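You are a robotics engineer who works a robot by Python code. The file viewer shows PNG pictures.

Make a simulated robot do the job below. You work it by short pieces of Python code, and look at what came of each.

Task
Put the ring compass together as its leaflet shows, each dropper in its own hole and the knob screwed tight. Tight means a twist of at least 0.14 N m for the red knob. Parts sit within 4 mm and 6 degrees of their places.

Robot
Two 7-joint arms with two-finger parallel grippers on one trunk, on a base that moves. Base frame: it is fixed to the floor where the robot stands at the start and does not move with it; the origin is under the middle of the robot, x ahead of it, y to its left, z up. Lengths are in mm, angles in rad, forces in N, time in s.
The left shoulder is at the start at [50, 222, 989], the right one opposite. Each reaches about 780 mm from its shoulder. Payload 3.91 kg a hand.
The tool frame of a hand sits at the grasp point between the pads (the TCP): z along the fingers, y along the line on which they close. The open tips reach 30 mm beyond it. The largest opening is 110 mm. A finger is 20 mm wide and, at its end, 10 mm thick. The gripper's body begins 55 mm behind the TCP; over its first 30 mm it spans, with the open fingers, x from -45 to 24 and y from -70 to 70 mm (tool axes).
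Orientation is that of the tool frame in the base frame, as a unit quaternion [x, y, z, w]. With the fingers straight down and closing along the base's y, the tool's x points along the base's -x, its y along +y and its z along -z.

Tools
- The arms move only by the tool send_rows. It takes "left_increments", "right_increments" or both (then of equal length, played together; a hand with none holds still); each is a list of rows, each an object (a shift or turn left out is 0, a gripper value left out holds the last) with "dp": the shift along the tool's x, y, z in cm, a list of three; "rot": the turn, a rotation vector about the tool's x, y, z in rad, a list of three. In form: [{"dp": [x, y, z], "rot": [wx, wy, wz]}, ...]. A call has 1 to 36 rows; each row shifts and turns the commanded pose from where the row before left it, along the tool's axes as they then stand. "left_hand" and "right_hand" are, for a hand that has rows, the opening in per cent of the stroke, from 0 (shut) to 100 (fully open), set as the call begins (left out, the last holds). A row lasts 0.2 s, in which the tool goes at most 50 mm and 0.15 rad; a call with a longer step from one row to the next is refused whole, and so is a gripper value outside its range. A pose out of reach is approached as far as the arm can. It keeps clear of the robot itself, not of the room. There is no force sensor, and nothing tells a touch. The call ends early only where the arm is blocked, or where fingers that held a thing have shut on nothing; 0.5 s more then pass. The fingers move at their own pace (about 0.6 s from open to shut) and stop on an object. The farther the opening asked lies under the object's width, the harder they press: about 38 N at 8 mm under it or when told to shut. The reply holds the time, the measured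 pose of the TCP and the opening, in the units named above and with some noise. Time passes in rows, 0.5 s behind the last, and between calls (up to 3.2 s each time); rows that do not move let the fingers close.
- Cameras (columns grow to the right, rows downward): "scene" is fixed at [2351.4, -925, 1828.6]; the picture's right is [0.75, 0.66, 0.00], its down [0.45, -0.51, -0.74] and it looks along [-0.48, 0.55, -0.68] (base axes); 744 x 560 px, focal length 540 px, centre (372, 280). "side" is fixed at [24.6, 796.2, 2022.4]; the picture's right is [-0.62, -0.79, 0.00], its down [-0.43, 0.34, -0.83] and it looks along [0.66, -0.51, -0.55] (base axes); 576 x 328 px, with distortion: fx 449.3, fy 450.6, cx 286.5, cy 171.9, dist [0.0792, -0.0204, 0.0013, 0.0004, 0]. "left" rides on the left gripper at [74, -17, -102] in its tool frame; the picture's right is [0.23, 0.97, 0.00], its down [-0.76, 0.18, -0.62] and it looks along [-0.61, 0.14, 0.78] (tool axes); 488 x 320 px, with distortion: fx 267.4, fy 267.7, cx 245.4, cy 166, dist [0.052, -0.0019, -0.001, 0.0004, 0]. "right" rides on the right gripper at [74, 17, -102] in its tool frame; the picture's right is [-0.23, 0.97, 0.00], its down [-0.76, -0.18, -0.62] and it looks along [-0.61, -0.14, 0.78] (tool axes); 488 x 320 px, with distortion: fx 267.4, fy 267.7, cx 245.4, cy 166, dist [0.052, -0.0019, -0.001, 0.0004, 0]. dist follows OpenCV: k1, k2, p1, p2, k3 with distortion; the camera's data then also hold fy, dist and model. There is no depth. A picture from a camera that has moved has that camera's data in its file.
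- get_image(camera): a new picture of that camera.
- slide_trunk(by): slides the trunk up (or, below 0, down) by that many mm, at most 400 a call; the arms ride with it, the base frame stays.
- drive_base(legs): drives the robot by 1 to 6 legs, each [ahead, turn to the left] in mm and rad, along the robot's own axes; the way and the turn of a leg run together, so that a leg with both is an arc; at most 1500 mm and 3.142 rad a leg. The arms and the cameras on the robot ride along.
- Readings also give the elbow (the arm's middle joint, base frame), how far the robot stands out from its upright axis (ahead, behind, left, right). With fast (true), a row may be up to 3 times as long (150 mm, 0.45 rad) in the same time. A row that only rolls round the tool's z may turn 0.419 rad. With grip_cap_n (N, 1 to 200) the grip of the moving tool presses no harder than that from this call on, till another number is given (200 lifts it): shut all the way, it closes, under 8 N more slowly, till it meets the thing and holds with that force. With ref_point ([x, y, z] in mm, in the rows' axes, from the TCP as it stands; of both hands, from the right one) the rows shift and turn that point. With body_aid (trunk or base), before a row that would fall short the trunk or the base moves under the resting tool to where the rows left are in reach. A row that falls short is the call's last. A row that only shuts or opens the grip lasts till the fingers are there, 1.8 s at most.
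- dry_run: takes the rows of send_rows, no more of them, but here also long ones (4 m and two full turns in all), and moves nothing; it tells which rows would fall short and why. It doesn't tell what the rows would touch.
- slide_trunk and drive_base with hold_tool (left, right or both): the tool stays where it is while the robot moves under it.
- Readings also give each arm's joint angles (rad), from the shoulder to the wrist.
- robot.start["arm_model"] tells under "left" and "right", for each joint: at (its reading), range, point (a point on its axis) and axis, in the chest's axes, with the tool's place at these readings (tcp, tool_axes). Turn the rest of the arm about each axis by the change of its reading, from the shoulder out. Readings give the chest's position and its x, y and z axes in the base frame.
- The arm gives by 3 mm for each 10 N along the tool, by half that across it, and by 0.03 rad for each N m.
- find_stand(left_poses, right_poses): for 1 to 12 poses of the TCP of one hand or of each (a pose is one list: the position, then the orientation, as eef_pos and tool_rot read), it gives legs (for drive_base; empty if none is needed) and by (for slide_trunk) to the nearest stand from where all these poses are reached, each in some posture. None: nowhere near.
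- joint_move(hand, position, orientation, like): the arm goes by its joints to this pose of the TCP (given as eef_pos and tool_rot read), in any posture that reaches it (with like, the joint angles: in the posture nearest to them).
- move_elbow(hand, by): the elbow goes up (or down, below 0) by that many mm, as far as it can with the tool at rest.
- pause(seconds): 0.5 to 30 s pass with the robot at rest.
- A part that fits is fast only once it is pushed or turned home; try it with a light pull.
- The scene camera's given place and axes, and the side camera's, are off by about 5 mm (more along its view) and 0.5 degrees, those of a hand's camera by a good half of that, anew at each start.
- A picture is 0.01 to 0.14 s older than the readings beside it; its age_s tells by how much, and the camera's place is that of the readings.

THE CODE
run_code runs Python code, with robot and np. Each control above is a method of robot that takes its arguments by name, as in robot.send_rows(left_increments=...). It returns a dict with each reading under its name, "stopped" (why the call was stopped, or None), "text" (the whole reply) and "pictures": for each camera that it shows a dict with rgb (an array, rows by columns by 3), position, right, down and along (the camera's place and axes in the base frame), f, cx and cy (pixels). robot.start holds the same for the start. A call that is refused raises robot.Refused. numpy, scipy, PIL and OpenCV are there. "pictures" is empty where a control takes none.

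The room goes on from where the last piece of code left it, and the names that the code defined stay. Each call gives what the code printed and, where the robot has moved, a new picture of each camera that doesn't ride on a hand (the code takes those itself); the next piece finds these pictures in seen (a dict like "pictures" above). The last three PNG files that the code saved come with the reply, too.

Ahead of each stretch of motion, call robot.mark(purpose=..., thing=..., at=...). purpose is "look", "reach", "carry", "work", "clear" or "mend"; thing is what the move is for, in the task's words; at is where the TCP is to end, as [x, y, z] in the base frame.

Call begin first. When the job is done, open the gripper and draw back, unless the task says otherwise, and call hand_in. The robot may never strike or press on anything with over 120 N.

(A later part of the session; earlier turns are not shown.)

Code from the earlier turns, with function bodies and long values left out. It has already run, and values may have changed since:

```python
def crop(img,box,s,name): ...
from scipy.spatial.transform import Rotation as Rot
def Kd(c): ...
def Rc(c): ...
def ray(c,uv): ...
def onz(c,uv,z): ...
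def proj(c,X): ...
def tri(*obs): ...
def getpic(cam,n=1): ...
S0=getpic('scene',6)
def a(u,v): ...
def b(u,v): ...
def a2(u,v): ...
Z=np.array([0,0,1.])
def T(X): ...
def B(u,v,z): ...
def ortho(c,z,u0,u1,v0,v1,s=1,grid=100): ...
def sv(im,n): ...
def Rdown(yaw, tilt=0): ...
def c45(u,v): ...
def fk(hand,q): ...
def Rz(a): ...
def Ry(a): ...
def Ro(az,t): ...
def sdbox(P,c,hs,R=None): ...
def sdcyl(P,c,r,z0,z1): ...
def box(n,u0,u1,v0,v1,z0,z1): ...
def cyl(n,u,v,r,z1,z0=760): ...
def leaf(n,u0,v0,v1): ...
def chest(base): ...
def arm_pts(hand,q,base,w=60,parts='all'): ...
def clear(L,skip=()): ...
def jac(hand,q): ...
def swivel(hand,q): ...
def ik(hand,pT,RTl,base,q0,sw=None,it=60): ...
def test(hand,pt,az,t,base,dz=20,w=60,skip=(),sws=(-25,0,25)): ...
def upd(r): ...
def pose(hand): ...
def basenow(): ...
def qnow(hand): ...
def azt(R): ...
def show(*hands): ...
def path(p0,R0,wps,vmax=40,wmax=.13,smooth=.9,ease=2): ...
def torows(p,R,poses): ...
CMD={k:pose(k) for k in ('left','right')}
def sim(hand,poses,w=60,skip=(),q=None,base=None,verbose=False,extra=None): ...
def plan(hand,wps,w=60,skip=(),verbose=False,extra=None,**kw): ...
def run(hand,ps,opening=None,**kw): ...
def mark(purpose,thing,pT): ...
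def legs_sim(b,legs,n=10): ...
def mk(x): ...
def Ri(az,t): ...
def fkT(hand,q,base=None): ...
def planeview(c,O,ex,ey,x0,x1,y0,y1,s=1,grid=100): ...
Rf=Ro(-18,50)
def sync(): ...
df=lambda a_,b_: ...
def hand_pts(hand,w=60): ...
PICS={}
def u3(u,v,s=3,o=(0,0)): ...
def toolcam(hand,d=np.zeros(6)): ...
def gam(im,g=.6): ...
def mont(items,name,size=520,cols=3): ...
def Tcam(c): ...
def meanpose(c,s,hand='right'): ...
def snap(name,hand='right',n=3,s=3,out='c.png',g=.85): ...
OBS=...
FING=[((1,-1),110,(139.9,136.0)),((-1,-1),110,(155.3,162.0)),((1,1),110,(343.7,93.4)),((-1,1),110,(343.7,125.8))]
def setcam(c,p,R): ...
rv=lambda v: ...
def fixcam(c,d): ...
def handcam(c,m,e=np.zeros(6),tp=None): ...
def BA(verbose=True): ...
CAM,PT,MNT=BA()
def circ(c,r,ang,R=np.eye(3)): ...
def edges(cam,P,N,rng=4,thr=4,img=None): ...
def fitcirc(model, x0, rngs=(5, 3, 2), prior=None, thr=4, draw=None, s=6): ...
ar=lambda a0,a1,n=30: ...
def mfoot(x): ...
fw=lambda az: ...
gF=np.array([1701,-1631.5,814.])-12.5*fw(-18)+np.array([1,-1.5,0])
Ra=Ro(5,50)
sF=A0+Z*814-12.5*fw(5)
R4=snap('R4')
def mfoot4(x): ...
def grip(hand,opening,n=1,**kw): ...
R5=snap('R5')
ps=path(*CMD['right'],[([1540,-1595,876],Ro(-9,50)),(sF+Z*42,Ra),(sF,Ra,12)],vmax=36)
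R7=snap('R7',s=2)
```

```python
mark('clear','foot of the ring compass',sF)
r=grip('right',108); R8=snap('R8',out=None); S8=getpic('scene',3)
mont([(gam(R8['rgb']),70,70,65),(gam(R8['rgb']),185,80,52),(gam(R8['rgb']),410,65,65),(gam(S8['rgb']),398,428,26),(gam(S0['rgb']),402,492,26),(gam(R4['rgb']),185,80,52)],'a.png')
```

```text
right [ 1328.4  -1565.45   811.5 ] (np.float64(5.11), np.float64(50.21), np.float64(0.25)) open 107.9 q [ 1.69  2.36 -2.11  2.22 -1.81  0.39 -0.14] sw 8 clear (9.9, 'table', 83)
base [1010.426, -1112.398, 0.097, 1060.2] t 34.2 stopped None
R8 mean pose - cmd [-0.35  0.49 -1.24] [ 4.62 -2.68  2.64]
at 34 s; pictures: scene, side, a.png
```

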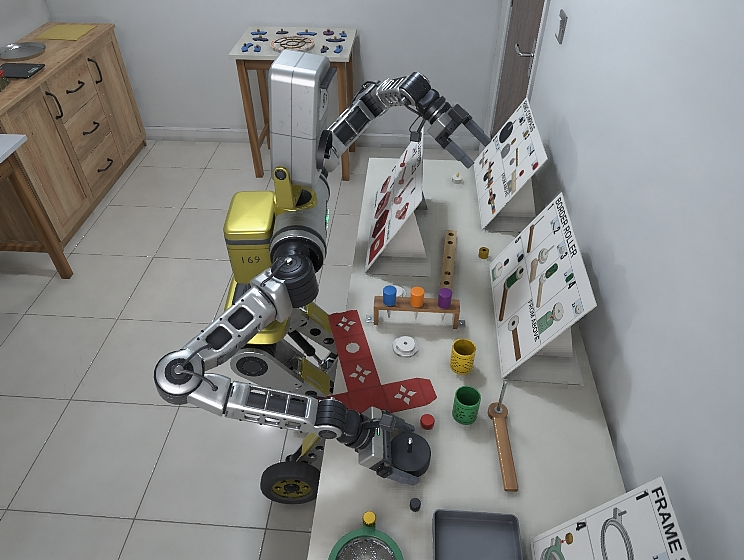

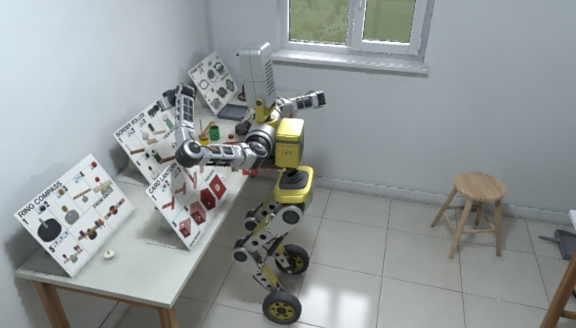

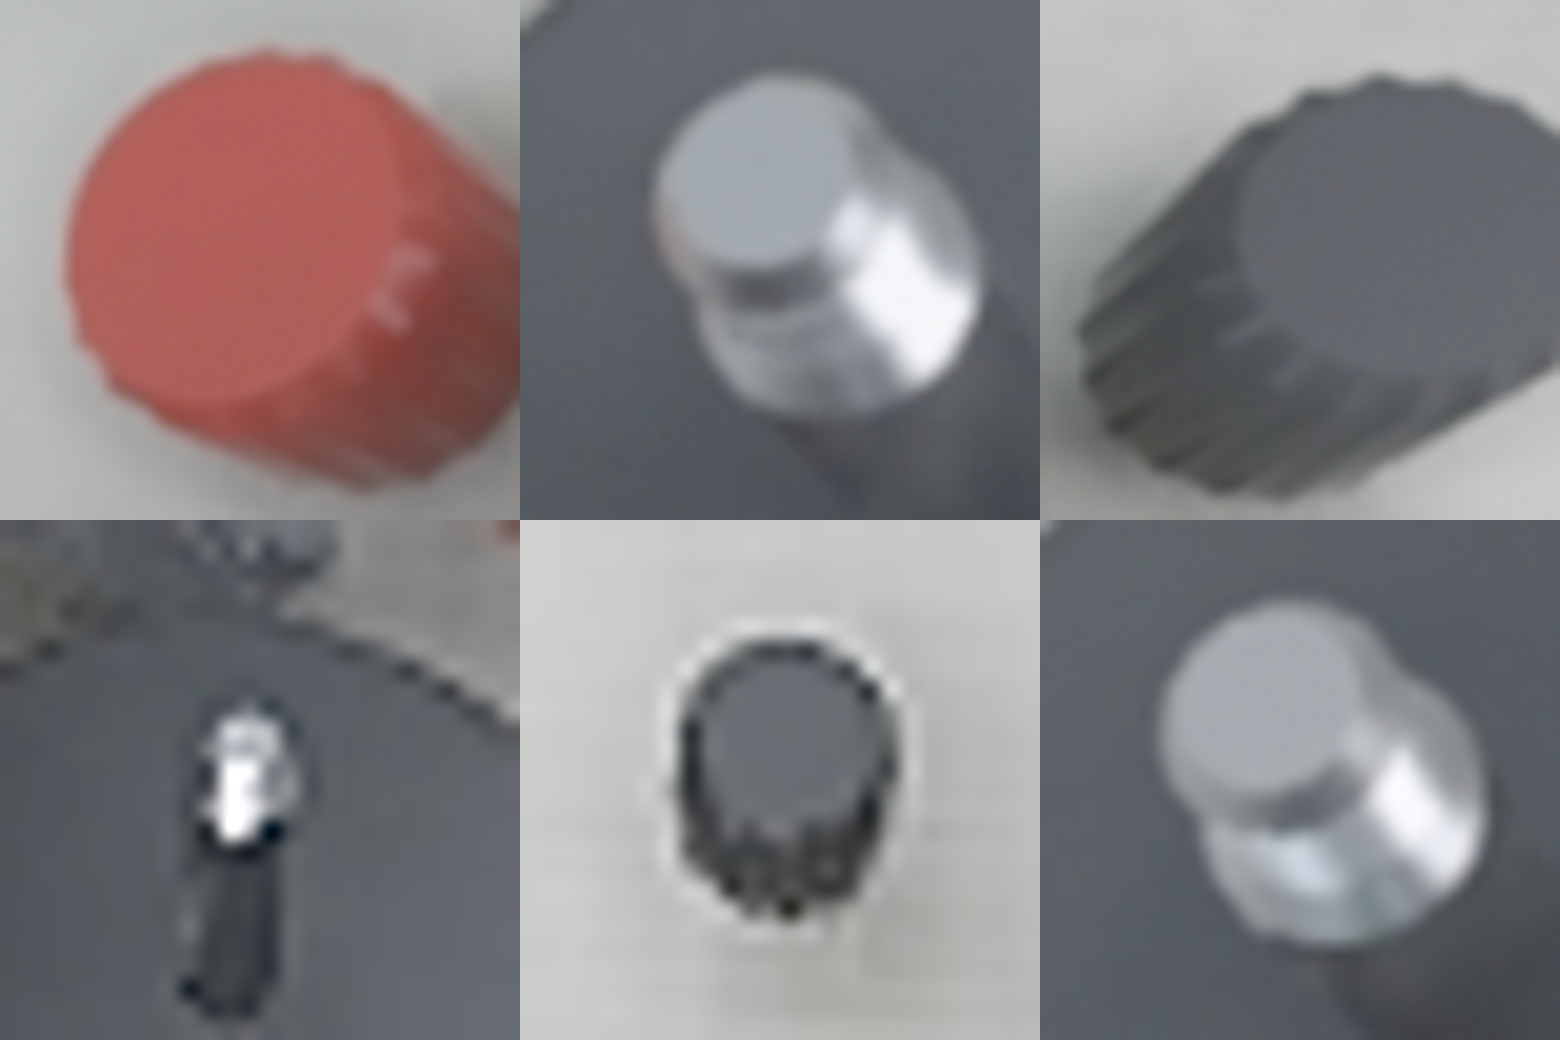

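```python
OBS['knob']['R8']=u3(234,229,8,(70,70)); OBS['black']['R8']=u3(1425-1040,228,8,(410,65)); OBS['black']['S']=u3(788-520,737-520,20,(402,492))
OBS['stud']['R4']=u3(1266-1040,700-520,10,(185,80)); OBS['stud2']={'R8':u3(765-520,171,10,(185,80)),'S':u3(247,742-520,20,(398,428))}
PICS['R8']['mp']=((R8['mp'][0]+R7['mp'][0])/2,Rot.from_matrix([R8['mp'][1],R7['mp'][1]]).mean().as_matrix())
CAM,PT,MNT=BA()
Sc=lambda c:dict(CAM['S'],rgb=c['rgb'])
def mf(x):
    u,v,zt_,zb,r=x
    return [(CAM['R8'],circ([u,v,zt_],r,ar(-70,100,50))),(Sc(S8),circ([u,v,zt_],r,ar(0,100))),(Sc(S8),circ([u,v,zb],r,ar(-65,-10)))]
xf=fitcirc(mf,[1341,-1565,805,778,45],rngs=(6,3,2),draw='a.png')
```

```text
cost 28.937165517447998 S [-7.42 -0.43 -5.99  6.57  1.72 -0.68] D [-0.38  1.23  0.84 -3.8  -0.    0.15] 
mount [ 0.68  3.79  4.39  4.71 -2.68  0.79] +- [0.42 0.42 1.05 2.21 2.98 1.9 ] finger [-0.09 -0.6 ]
R1 [ 0.31 -0.64  0.66 -0.69 -0.4   0.23]
R2 [-0.25  0.4  -0.27 -0.09  0.31  0.04]
R3 [-0.82 -2.3  -0.63 -0.04  0.26 -0.28]
R4 [ 0.93  2.15  0.63 -0.12  0.05  0.05]
R8 [-0.01  0.23 -0.27  0.13 -0.   -0.11]
cap1 [ 1326.63 -1262.29   798.17] {'S': 0.3, 'R1': 0.2}
knob [ 1379.45 -1478.16   795.23] {'S': 0.2, 'R1': 0.6, 'R2': 0.6, 'D': 0.1, 'R8': 0.1}
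purple [ 1418.25 -1170.83   892.79] {'S': 1.1, 'R1': 0.4, 'R2': 0.4}
green [ 1463.66 -1447.65   849.08] {'S': 0.2, 'R1': 0.3, 'R2': 0.1, 'D': 0.3}
yellow [ 1464.37 -1309.82   848.58] {'S': 0.1, 'R1': 0.5, 'R2': 0.4}
axle [ 1537.26 -1439.19   896.15] {'S': 0.4, 'R2': 0.3, 'D': 0.3}
h72 [1440.85 -983.87  792.74] {'S': 0.1, 'R2': 0.1, 'R1': 0.2}
h114 [ 1436.33 -1026.45   794.22] {'S': 0.1, 'R2': 0.1}
h0 [1447.24 -913.37  793.33] {'S': 0.1, 'R1': 0.1}
stud [ 1705.62 -1630.23   850.75] {'S': 1.3, 'R3': 0.7, 'R4': 0.2}
screw [ 1228.66 -1168.18   781.82] {'S': 0.5, 'R1': 0.2, 'D': 0.3}
black [ 1354.76 -1668.39   795.03] {'S': 0.2, 'R1': 0.5, 'D': 0.1, 'R8': 0.1}
br_br [ 1559.82 -1345.21   785.66] {'S': 0.1, 'R2': 0.4, 'R1': 0.3}
spacer [1553.31 -882.61  802.46] {'S': 0.1, 'R1': 0.1}
br_bl [1568.46 -925.06  782.3 ] {'S': 0.6, 'R2': 0.3}
cardfl [ 1327.02 -1398.69   780.04] {'S': 0.4, 'R1': 0.4, 'D': 0.1}
cardfl2 [ 1216.12 -1350.87   780.62] {'S': 0.1, 'R1': 0.1, 'D': 0.2}
blue [ 1280.88 -1168.54   890.07] {'S': 0.0, 'D': 0.0}
orange [ 1351.03 -1167.59   890.54] {'S': 0.1, 'D': 0.2}
cl_tr [1353.44 -990.73 1040.06] {'S': 0.0, 'D': 0.1}
stud2 [ 1340.82 -1565.68   855.09] {'R8': 0.0, 'S': 0.1}
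fit [ 1340.79 -1565.36   805.83   778.56    44.95] med res 0.09 n 109
at 34 s; pictures: a.png
```

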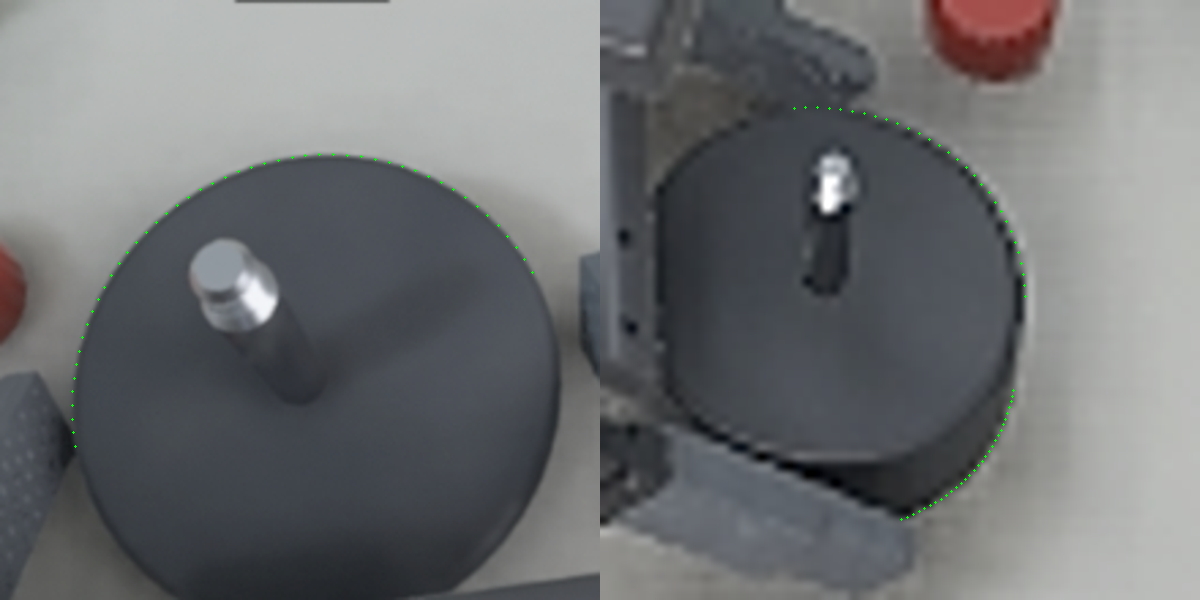

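```python
FOOT=np.array([1340.8,-1565.5,0]); cyl('foot',*FOOT[:2],45,807); cyl('stud',*FOOT[:2],5,856)
for n,u in (('blue',1280),('orange',1350),('purple',1419)): cyl(n,u,-1169,18,893)
Rs=Ro(30,42); SP=np.array([1553.3,-882.6,0]); gS=SP-12.5*fw(30)+Z*812
p0=CMD['right'][0]
ps=plan('right',[(p0+Z*75,Ra,25),([1390,-1400,975],Ro(12,46)),([1490,-1080,975],Ro(25,43)),(gS+Z*115-fw(30)*22,Rs),(gS+Z*50-fw(30)*10,Rs,25)],w=108,verbose=True,skip=('table',),vmax=44,smooth=1.2)
sim('right',ps,52)
```

```text
0 [ 1328. -1566.   821.] [ 5. 50. -0.] [ 1.68  2.36 -2.07  2.23 -1.8   0.42 -0.13] 8 0.0 (8.3, 'foot', 83)
1 [ 1328. -1565.   837.] [ 5. 50. -0.] [ 1.66  2.37 -2.01  2.26 -1.76  0.46 -0.13] 7 0.0 (11.2, 'foot', 83)
2 [ 1329. -1562.   860.] [ 5. 50. -0.] [ 1.64  2.38 -1.91  2.29 -1.72  0.52 -0.11] 5 0.0 (29.6, 'foot', 83)
3 [ 1333. -1551.   883.] [ 6. 50. -0.] [ 1.64  2.38 -1.82  2.34 -1.72  0.59 -0.04] 3 0.0 (35.0, 'stud', 83)
4 [ 1342. -1529.   903.] [ 7. 49. -0.] [ 1.63  2.34 -1.74  2.41 -1.76  0.66  0.09] 1 0.0 (32.3, 'stud', 83)
5 [ 1353. -1498.   922.] [ 8. 48. -0.] [ 1.64  2.26 -1.66  2.47 -1.82  0.76  0.25] -2 0.0 (51.3, 'stud', 83)
6 [ 1366. -1464.   941.] [ 9. 48. -0.] [ 1.69  2.14 -1.6   2.51 -1.85  0.88  0.4 ] -5 3.7 (84.6, 'stud', 83)
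7 [ 1379. -1428.   956.] [11. 47. -0.] [ 1.83  1.97 -1.63  2.51 -1.85  1.04  0.53] -9 11.6 (86.0, 'green', 83)
8 [ 1392. -1390.   967.] [12. 46. -0.] [ 1.95  1.78 -1.7   2.51 -1.88  1.13  0.69] -9 14.6 (92.0, 'green', 83)
9 [ 1405. -1352.   973.] [14. 46. -0.] [ 1.98  1.59 -1.73  2.51 -1.94  1.17  0.86] -5 12.8 (98.2, 'green', 83)
10 [ 1418. -1312.   975.] [16. 45. -0.] [ 1.95  1.4  -1.72  2.51 -2.    1.21  1.04] -1 5.9 (84.2, 'purple', 71)
11 [ 1430. -1272.   975.] [17. 45. -0.] [ 1.94  1.21 -1.73  2.49 -2.06  1.23  1.18] 3 0.0 (60.4, 'purple', 71)
12 [ 1443. -1231.   975.] [19. 44. -0.] [ 1.92  1.03 -1.72  2.41 -2.07  1.24  1.26] 6 0.0 (55.6, 'purple', 71)
13 [ 1455. -1191.   975.] [20. 44. -0.] [ 1.9   0.87 -1.72  2.32 -2.08  1.25  1.31] 8 0.0 (62.3, 'purple', 71)
14 [ 1468. -1151.   975.] [22. 44. -0.] [ 1.89  0.72 -1.71  2.21 -2.08  1.24  1.34] 10 0.0 (86.6, 'purple', 71)
15 [ 1479. -1110.   973.] [24. 43. -0.] [ 1.87  0.58 -1.7   2.09 -2.08  1.23  1.34] 11 0.0 (88.5, 'lanternL', 26)
16 [ 1490. -1070.   968.] [25. 43. -0.] [ 1.84  0.44 -1.7   1.97 -2.08  1.21  1.33] 12 0.0 (60.0, 'lanternL', 25)
17 [ 1499. -1030.   961.] [26. 43. -0.] [ 1.82  0.31 -1.7   1.83 -2.08  1.19  1.31] 13 0.0 (45.6, 'lanternL', 25)
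18 [1507. -991.  951.] [27. 43. -0.] [ 1.79  0.19 -1.71  1.69 -2.08  1.16  1.29] 13 0.0 (33.1, 'lanternL', 18)
19 [1514. -954.  939.] [28. 42. -0.] [ 1.75  0.07 -1.72  1.54 -2.08  1.13  1.25] 13 0.0 (11.3, 'lanternL', 18)
20 [1520. -924.  925.] [29. 42. -0.] [ 1.72 -0.03 -1.73  1.4  -2.09  1.09  1.21] 12 0.0 (5.3, 'lanternL', 18)
21 [1526. -906.  906.] [30. 42. -0.] [ 1.68 -0.1  -1.75  1.3  -2.1   1.06  1.19] 12 0.0 (7.2, 'lanternL', 18)
22 [1530. -898.  885.] [30. 42. -0.] [ 1.63 -0.14 -1.77  1.24 -2.12  1.02  1.19] 12 0.0 (14.1, 'lanternL', 18)
23 [1533. -895.  870.] [30. 42. -0.] [ 1.6  -0.15 -1.79  1.2  -2.14  0.99  1.19] 12 0.0 (13.5, 'rollerL', 84)
24 [1534. -894.  862.] [30. 42.  0.] [ 1.59 -0.16 -1.8   1.19 -2.15  0.98  1.19] 12 0.0 (8.6, 'rollerL', 84)
sim right 25 rows worst (5.3, 'lanternL', 18, 20) err 14.6 q end [ 1.59 -0.16 -1.8   1.19 -2.15  0.98  1.19] sw 12
dry: right hand would fall short: row 7, 8, 9, 10, 11, 12, 13 (row 7: joint 4 at its end (1 is at the shoulder); short by 11.0 mm and 0.0 rad; another posture of the arm reaches the last pose; with body_aid the robot looks for a place from which the rows are in reach)
sim right 25 rows worst (-10.9, 'foot', 71, 0) err 14.6 q end [ 1.59 -0.16 -1.8   1.19 -2.15  0.98  1.19] sw 12
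at 34 s; pictures: scene, side
```

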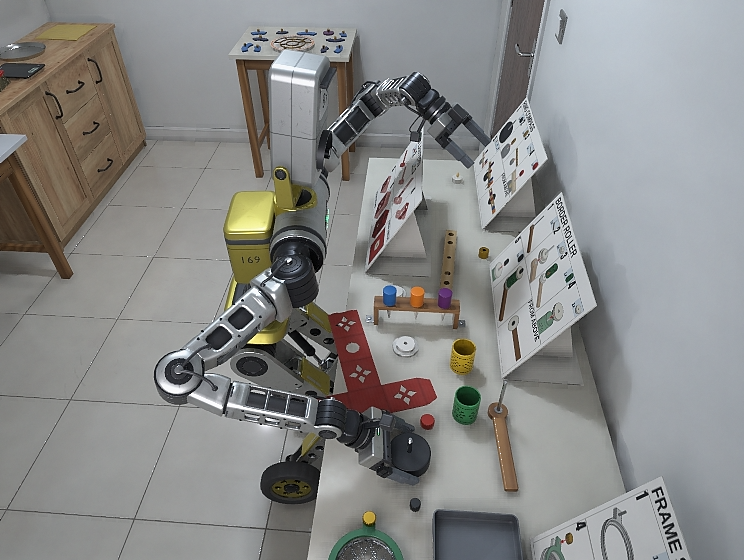

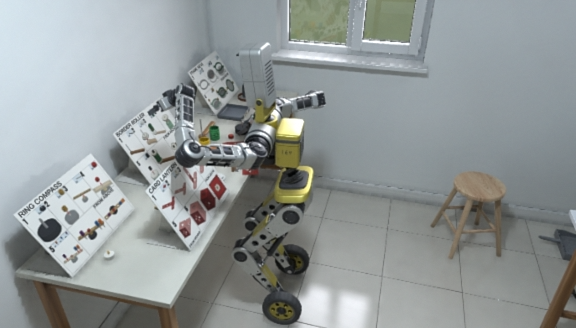

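```python
Rs=Ro(33,36); gS=SP-11*fw(33)+Z*813.5
psA=path(*CMD['right'],[(p0+Z*82+fw(5)*8,Ra,30)]); qA=sim('right',psA,108,skip=('table',))
psB=path(*psA[-1],[([1450,-1440,975],Ro(12,44)),([1510,-1160,965],Ro(25,38)),([1528,-990,905],Rs),(gS+Z*48-fw(33)*8,Rs,30)],vmax=44,smooth=1.2)
sim('right',psB,54,q=qA,verbose=True); print(robot.dry_run(right_increments=torows(*CMD['right'],psA+psB))['text'])
```

```text
sim right 5 rows worst (8.5, 'foot', 83, 0) err 0.0 q end [ 1.63  2.38 -1.77  2.3  -1.63  0.62 -0.1 ] sw 1
0 [ 1344. -1556.   901.] [ 6. 50. -0.] [ 1.63  2.34 -1.74  2.32 -1.67  0.64 -0.02] 1 0.0 (30.6, 'stud', 83)
1 [ 1362. -1537.   913.] [ 7. 49. -0.] [ 1.62  2.26 -1.69  2.34 -1.73  0.69  0.12] 0 0.0 (45.8, 'stud', 83)
2 [ 1387. -1508.   931.] [ 8. 47. -0.] [ 1.63  2.11 -1.61  2.36 -1.79  0.8   0.28] -2 0.1 (65.5, 'green', 71)
3 [ 1412. -1479.   948.] [10. 46. -0.] [ 1.64  1.96 -1.54  2.35 -1.82  0.9   0.41] -4 0.0 (71.6, 'green', 71)
4 [ 1434. -1447.   962.] [11. 45. -0.] [ 1.65  1.8  -1.49  2.33 -1.83  1.    0.52] -5 0.0 (84.3, 'green', 83)
5 [ 1451. -1411.   969.] [13. 44. -0.] [ 1.65  1.65 -1.46  2.32 -1.86  1.07  0.62] -5 0.0 (73.3, 'axle', 84)
6 [ 1463. -1372.   971.] [15. 43. -0.] [ 1.66  1.5  -1.45  2.31 -1.9   1.13  0.72] -5 0.0 (74.4, 'axle', 83)
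7 [ 1473. -1331.   971.] [17. 42. -0.] [ 1.66  1.35 -1.45  2.29 -1.94  1.19  0.82] -4 0.0 (92.9, 'yellow', 71)
8 [ 1482. -1289.   970.] [19. 41. -0.] [ 1.66  1.19 -1.46  2.25 -1.97  1.23  0.9 ] -3 0.0 (91.8, 'yellow', 83)
9 [ 1491. -1248.   968.] [21. 40. -0.] [ 1.66  1.04 -1.47  2.19 -1.99  1.26  0.96] -3 0.0 (79.8, 'purple', 71)
10 [ 1500. -1206.   965.] [23. 39. -0.] [ 1.66  0.89 -1.48  2.12 -2.    1.28  0.99] -2 0.0 (73.6, 'purple', 71)
11 [ 1507. -1165.   959.] [25. 38. -0.] [ 1.65  0.74 -1.49  2.03 -2.02  1.29  1.02] -1 0.0 (81.1, 'purple', 75)
12 [ 1513. -1124.   950.] [27. 38. -0.] [ 1.64  0.61 -1.51  1.94 -2.04  1.28  1.03] -1 0.0 (78.5, 'purple', 63)
13 [ 1518. -1084.   938.] [29. 37. -0.] [ 1.62  0.48 -1.53  1.84 -2.06  1.26  1.03] 0 0.0 (72.1, 'rollerL', 84)
14 [ 1522. -1045.   924.] [30. 37. -0.] [ 1.6   0.36 -1.55  1.73 -2.08  1.23  1.02] 0 0.0 (61.2, 'rollerL', 84)
15 [ 1526. -1008.   911.] [32. 36. -0.] [ 1.57  0.24 -1.56  1.61 -2.09  1.21  1.01] 0 0.0 (50.8, 'rollerL', 84)
16 [1529. -976.  898.] [33. 36. -0.] [ 1.55  0.13 -1.58  1.48 -2.1   1.18  0.99] 0 0.0 (40.1, 'lanternL', 18)
17 [1532. -947.  885.] [33. 36. -0.] [ 1.53  0.03 -1.59  1.36 -2.11  1.15  0.97] -1 0.0 (32.5, 'lanternL', 18)
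18 [1535. -920.  873.] [33. 36. -0.] [ 1.51 -0.07 -1.6   1.23 -2.12  1.12  0.95] -1 0.0 (24.6, 'rollerL', 84)
19 [1537. -902.  865.] [33. 36. -0.] [ 1.49 -0.14 -1.61  1.13 -2.12  1.1   0.93] -1 0.0 (19.8, 'rollerL', 84)
20 [1537. -893.  861.] [33. 36. -0.] [ 1.48 -0.17 -1.61  1.08 -2.12  1.08  0.91] -1 0.0 (20.9, 'rollerL', 84)
sim right 21 rows worst (19.8, 'rollerL', 84, 19) err 0.1 q end [ 1.48 -0.17 -1.61  1.08 -2.12  1.08  0.91] sw -1
every row is in reach
at 34 s; pictures: scene, side
```

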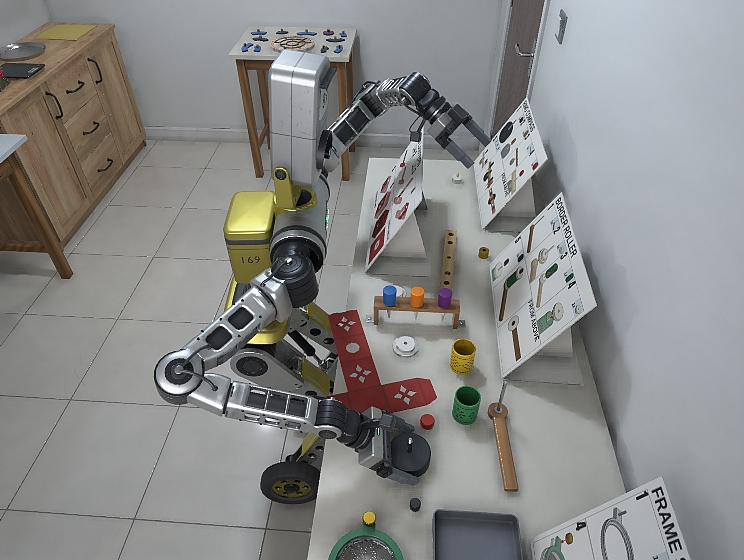

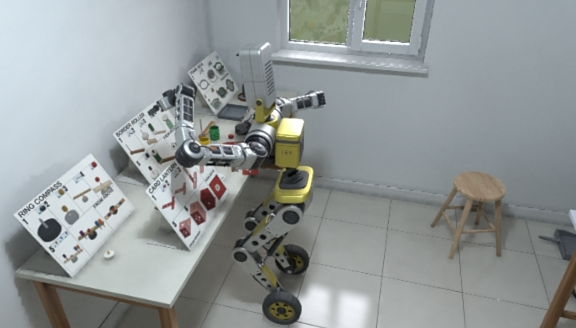

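```python
mark('clear','foot of the ring compass',psA[-1][0]); run('right',psA); R9=snap('R9',out='a.png',s=2)
mark('reach','brass spacer',gS); run('right',psB,opening=54); R10=snap('R10')
```

```text
ran 5 stopped None dev [-0.49  0.06 -1.2 ] [ 4.4 -1.2  3.9] mrad
right [ 1335.03 -1565.33   893.8 ] (np.float64(5.22), np.float64(50.09), np.float64(0.24)) open 107.9 q [ 1.62  2.38 -1.76  2.3  -1.61  0.61 -0.11] sw 2 clear (52.2, 'stud', 83)
base [1010.761, -1113.28, 0.097, 1058.9] t 35.6 stopped None
R9 mean pose - cmd [-1.26 -0.37 -0.62] [5.3  0.05 3.61]
ran 21 stopped None dev [-0.17  1.14  1.1 ] [ 3.1  1.4 -0.3] mrad
right [1537.19 -891.81  862.6 ] (np.float64(32.98), np.float64(36.03), np.float64(0.19)) open 54.1 q [ 1.48 -0.17 -1.61  1.09 -2.12  1.09  0.92] sw -2 clear (22.1, 'rollerL', 84)
base [1010.923, -1112.901, 0.097, 1058.8] t 40.2 stopped None
R10 mean pose - cmd [-1.11  0.66  0.87] [ 3.97  0.54 -0.39]
at 40 s; pictures: scene, side, a.png, c.png
```

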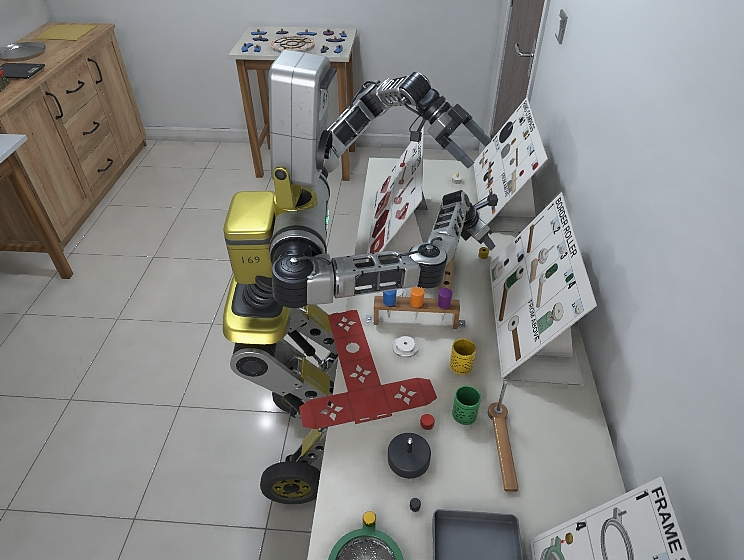

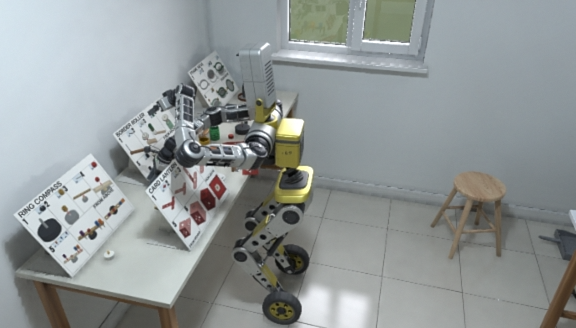

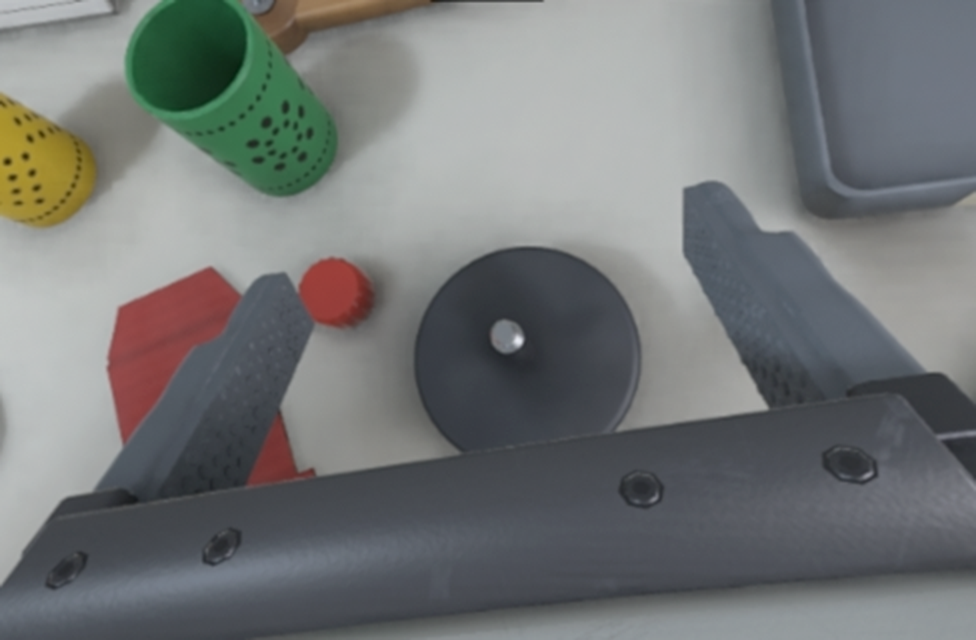

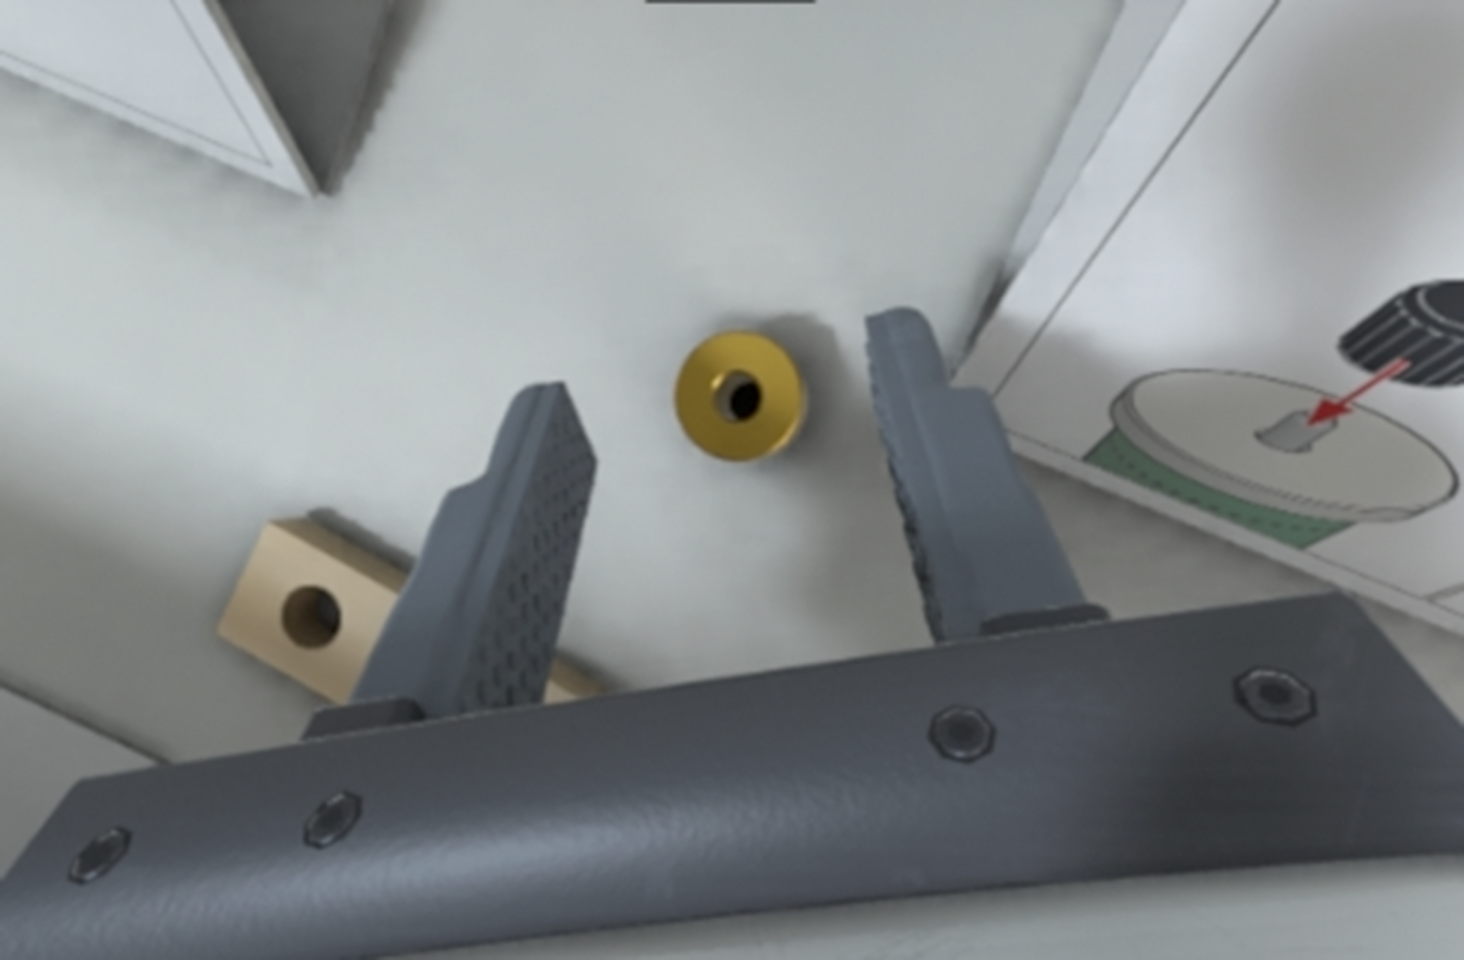

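```python
OBS['spacer']['R10']=u3(736.5,395); OBS['hm114']={'R10':u3(311,616),'S':a(459,540)}; OBS['rc_br']={'R10':u3(314,197),'S':a(570,522),'D':b(606,760)}
OBS['stud2']['R9']=u3(504,336,2); OBS['knob']['R9']=u3(331,291,2); OBS['green']['R9']=u3(190,52,2)
FING+=[((1,-1),54.1,u3(563,382)),((-1,-1),54.1,u3(597,460)),((1,1),54.1,u3(866,317))]
CAM,PT,MNT=BA()
xs=fitcirc(lambda x:[(CAM['R10'],circ([x[0],x[1],PT['spacer'][2]],x[2],ar(-20,190)))],[*PT['spacer'][:2],14],draw='a.png')
print(onz(CAM['R10'],u3(1003,445),781),onz(CAM['R10'],u3(1463,635),781),onz(CAM['R10'],u3(955,375),781),onz(CAM['R10'],u3(1118,0),781))
```

```text
cost 39.61041016828879 S [-5.11 -0.17 -4.74  5.58  3.26  1.34] D [-1.03 -0.17  0.64 -3.54  0.37  0.48] 
mount [ 0.15  3.51  4.31  3.93  0.43 -1.25] +- [0.37 0.32 1.03 1.75 2.42 1.51] finger [-0.22 -0.66]
R1 [ 0.06 -0.84  1.01 -0.87 -0.35  0.59]
R10 [ 0.65 -0.29  0.01 -0.01 -0.12 -0.15]
R2 [-0.38  0.47 -0.29 -0.13  0.4   0.18]
R3 [-0.98 -2.2  -0.67 -0.04  0.27 -0.28]
R4 [ 0.97  2.14  0.65 -0.12  0.05  0.05]
R8 [-0.39  0.35 -0.71  0.01 -0.03 -0.16]
R9 [0.19 0.26 0.16 0.11 0.03 0.29]
cap1 [ 1325.62 -1262.07   797.49] {'S': 0.3, 'R1': 0.2}
knob [ 1378.98 -1478.14   794.57] {'S': 0.2, 'R1': 0.7, 'R2': 0.6, 'D': 0.1, 'R8': 0.2, 'R9': 0.2}
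purple [ 1417.45 -1170.4    892.02] {'S': 1.1, 'R1': 0.5, 'R2': 0.4}
green [ 1463.47 -1447.5    848.23] {'S': 0.1, 'R1': 0.5, 'R2': 0.1, 'D': 0.4, 'R9': 0.2}
yellow [ 1463.67 -1309.41   847.78] {'S': 0.0, 'R1': 0.4, 'R2': 0.3}
axle [ 1536.86 -1438.67   895.45] {'S': 0.4, 'R2': 0.2, 'D': 0.3}
h72 [1439.47 -982.92  791.5 ] {'S': 0.1, 'R2': 0.2, 'R1': 0.2}
h114 [ 1435.02 -1025.64   793.04] {'S': 0.2, 'R2': 0.1}
h0 [1445.66 -912.33  792.09] {'S': 0.1, 'R1': 0.0}
stud [ 1705.36 -1630.09   850.83] {'S': 1.3, 'R3': 0.7, 'R4': 0.2}
screw [ 1227.35 -1168.07   781.29] {'S': 0.6, 'R1': 0.2, 'D': 0.4}
black [ 1354.56 -1668.37   794.3 ] {'S': 0.2, 'R1': 0.5, 'D': 0.1, 'R8': 0.1}
br_br [ 1559.12 -1344.57   784.46] {'S': 0.2, 'R2': 0.3, 'R1': 0.3}
spacer [1552.85 -879.45  799.32] {'S': 0.3, 'R1': 0.4, 'R10': 0.1}
br_bl [1567.02 -923.92  780.92] {'S': 0.6, 'R2': 0.3}
cardfl [ 1326.24 -1398.59   779.42] {'S': 0.5, 'R1': 0.4, 'D': 0.1}
cardfl2 [ 1215.19 -1351.     780.17] {'S': 0.1, 'R1': 0.1, 'D': 0.3}
blue [ 1279.78 -1168.48   889.67] {'S': 0.0, 'D': 0.1}
orange [ 1349.97 -1167.49   890.12] {'S': 0.1, 'D': 0.1}
cl_tr [1352.26 -990.57 1039.72] {'S': 0.0, 'D': 0.0}
stud2 [ 1340.05 -1565.51   854.72] {'R8': 0.1, 'S': 0.2, 'R9': 0.2}
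hm114 [1456.79 -795.22  790.23] {'R10': 0.0, 'S': 0.1}
rc_br [1558.41 -752.31  782.1 ] {'R10': 0.1, 'S': 0.6, 'D': 0.2}
fit [1552.58 -879.44   14.87] med res 0.18 n 30
[1566.27 -941.89  781.  ] [ 1564.16 -1048.23   781.  ] [1577.61 -924.65  781.  ] [1667.33 -923.73  781.  ]
at 40 s; pictures: a.png
```

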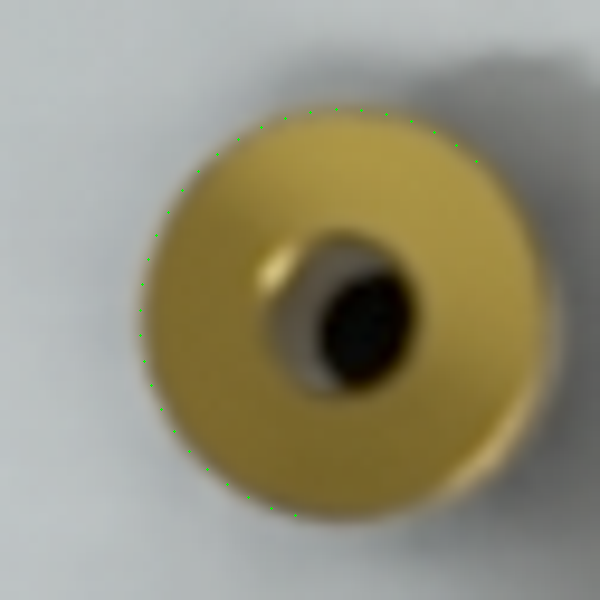

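```python
SP=np.array([1552.7,-879.4,0]); gS=SP-11.5*fw(33)+Z*811.5+[.5,-.4,0]
ps=path(*CMD['right'],[(gS+Z*24,Rs,16),(gS,Rs,11)]); sim('right',ps,48,skip=('table',))
mark('reach','brass spacer',gS); r=run('right',ps,opening=48); R11=snap('R11',out='a.png',s=2)
if r['stopped'] is None:
    grip('right',0,grip_cap_n=30); R12=snap('R12')
```

```text
sim right 6 rows worst (11.7, 'rollerL', 85, 5) err 0.1 q end [ 1.39 -0.23 -1.66  0.95 -2.17  0.99  0.9 ] sw -2
ran 6 stopped None dev [-1.57 -0.09  0.4 ] [ 3.1  1.4 -0.3] mrad
right [1541.99 -886.16  811.9 ] (np.float64(32.98), np.float64(36.03), np.float64(0.19)) open 48.1 q [ 1.39 -0.22 -1.66  0.96 -2.17  0.99  0.9 ] sw -2 clear (5.8, 'table', 83)
base [1010.943, -1113.041, 0.097, 1058.8] t 41.6 stopped None
R11 mean pose - cmd [-2.15 -0.76  0.82] [ 4.13  0.41 -0.86]
right [1541.93 -886.24  811.8 ] (np.float64(33.14), np.float64(36.19), np.float64(0.17)) open 29.0 q [ 1.39 -0.22 -1.66  0.96 -2.17  0.99  0.9 ] sw -2 clear (5.8, 'table', 83)
base [1010.943, -1113.041, 0.097, 1058.8] t 42.6 stopped None
R12 mean pose - cmd [-2.15 -0.75  0.77] [ 4.58 -0.76  0.63]
at 43 s; pictures: scene, side, a.png, c.png
```

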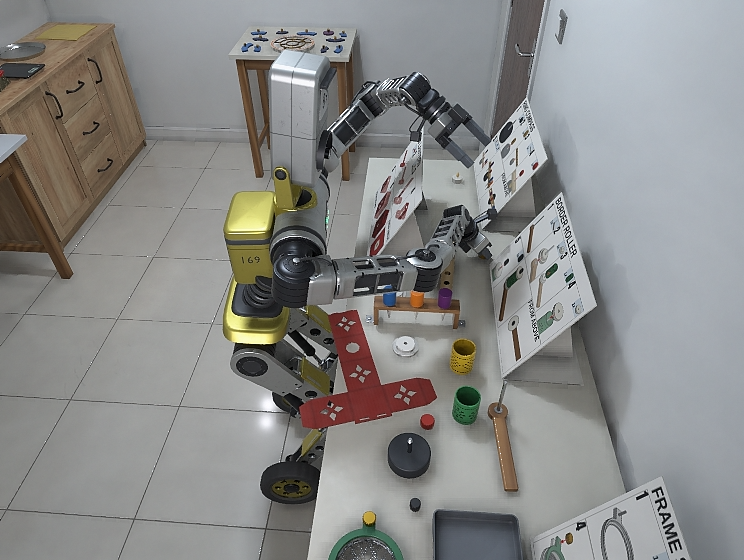

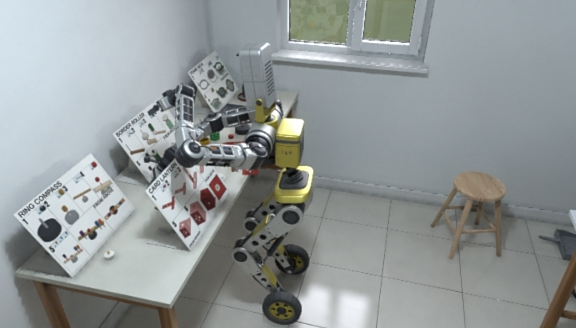

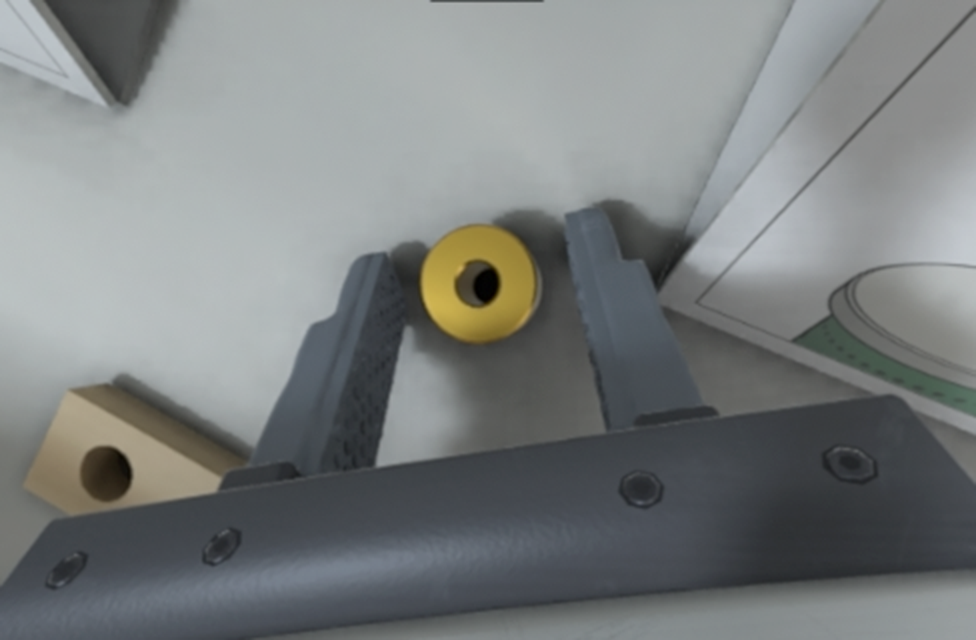

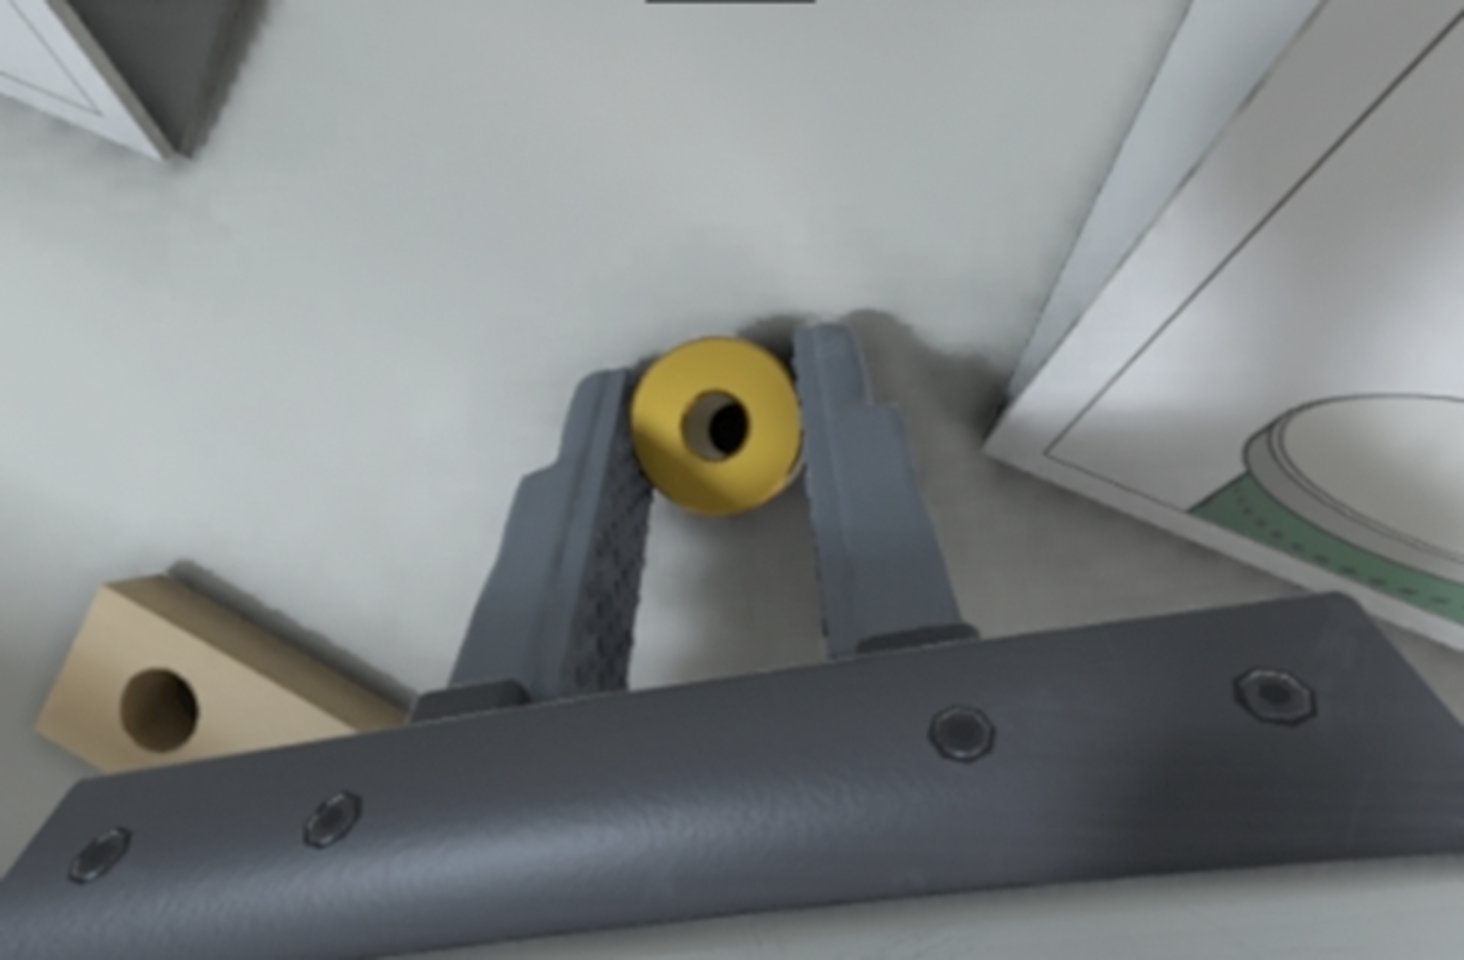

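```python
def loccam(c,tilt,m=None):
    # camera in a level frame at the TCP: x along the hand's heading, z up
    return handcam(c,MNT if m is None else m,tp=(np.zeros(3),Ro(0,tilt)))
c=loccam(R12,36)
xs=fitcirc(lambda x:[(c,circ(x[:3],15,ar(-40,200,50))),(c,circ(x[:3],x[3],ar(-180,30)))],[13,0,-11,5.8],draw='a.png')
off=xs[:3].copy(); Rp=Ro(5,36)
hov=FOOT-Rz(np.radians(5))@[off[0],off[1],0]+Z*895+[0.3,0,0]
spc=np.array([[*(Ro(0,36).T@[off[0],0,-22]),19]])
ps=plan('right',[(gS+Z*48-fw(33)*8,Rs,25),([1528,-990,905],Rs),([1510,-1160,965],Ro(25,36)),([1440,-1440,965],Ro(12,36)),(hov+Z*28,Rp),(hov,Rp,14)],w=29,skip=('table',),extra=spc,vmax=44,smooth=1.2)
```

```text
fit [ 11.28   0.57 -12.88   5.96] med res 0.3 n 80
sim right 24 rows worst (-2.0, 'stud', 95, 23) err 0.1 q end [ 1.64  2.27 -1.64  2.27 -1.63  0.96  0.02] sw -2
dry: every row is in reach
at 43 s; pictures: scene, side, a.png
```

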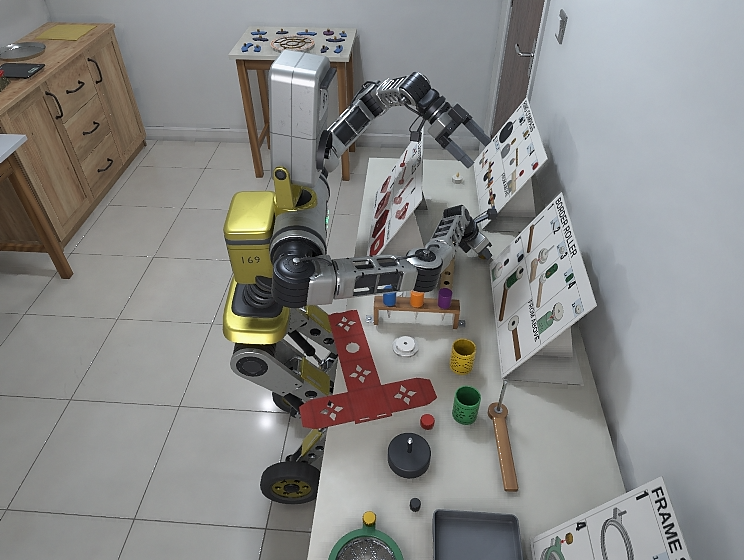

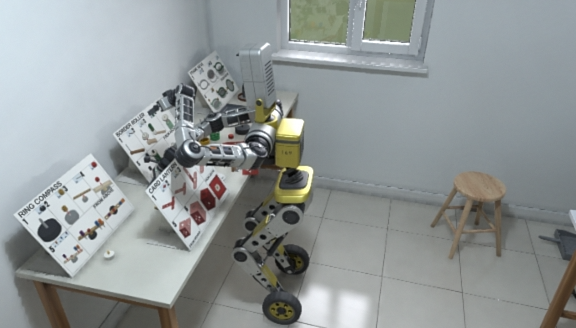

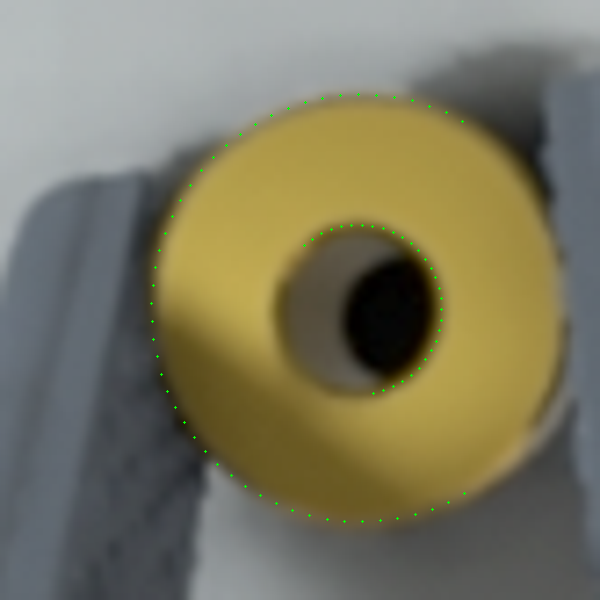

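```python
assert abs(off[0]-13)<3 and abs(off[1])<2
mark('carry','brass spacer',hov-Z*53); r=run('right',ps); R13=snap('R13'); S13=getpic('scene',3)
```

```text
ran 24 stopped None dev [ 0.62 -0.39 -0.7 ] [ 1.7 -2.7  4.6] mrad
right [ 1330.53 -1567.44   894.3 ] (np.float64(5.26), np.float64(36.16), np.float64(0.08)) open 29.0 q [ 1.7   2.28 -1.69  2.27 -1.64  0.97 -0.  ] sw -4 clear (14.9, 'stud', 71)
base [1009.984, -1112.815, 0.097, 1062.6] t 47.8 stopped None
R13 mean pose - cmd [-0.37 -0.46 -0.84] [ 2.33 -2.11  5.5 ]
at 48 s; pictures: scene, side, c.png
```

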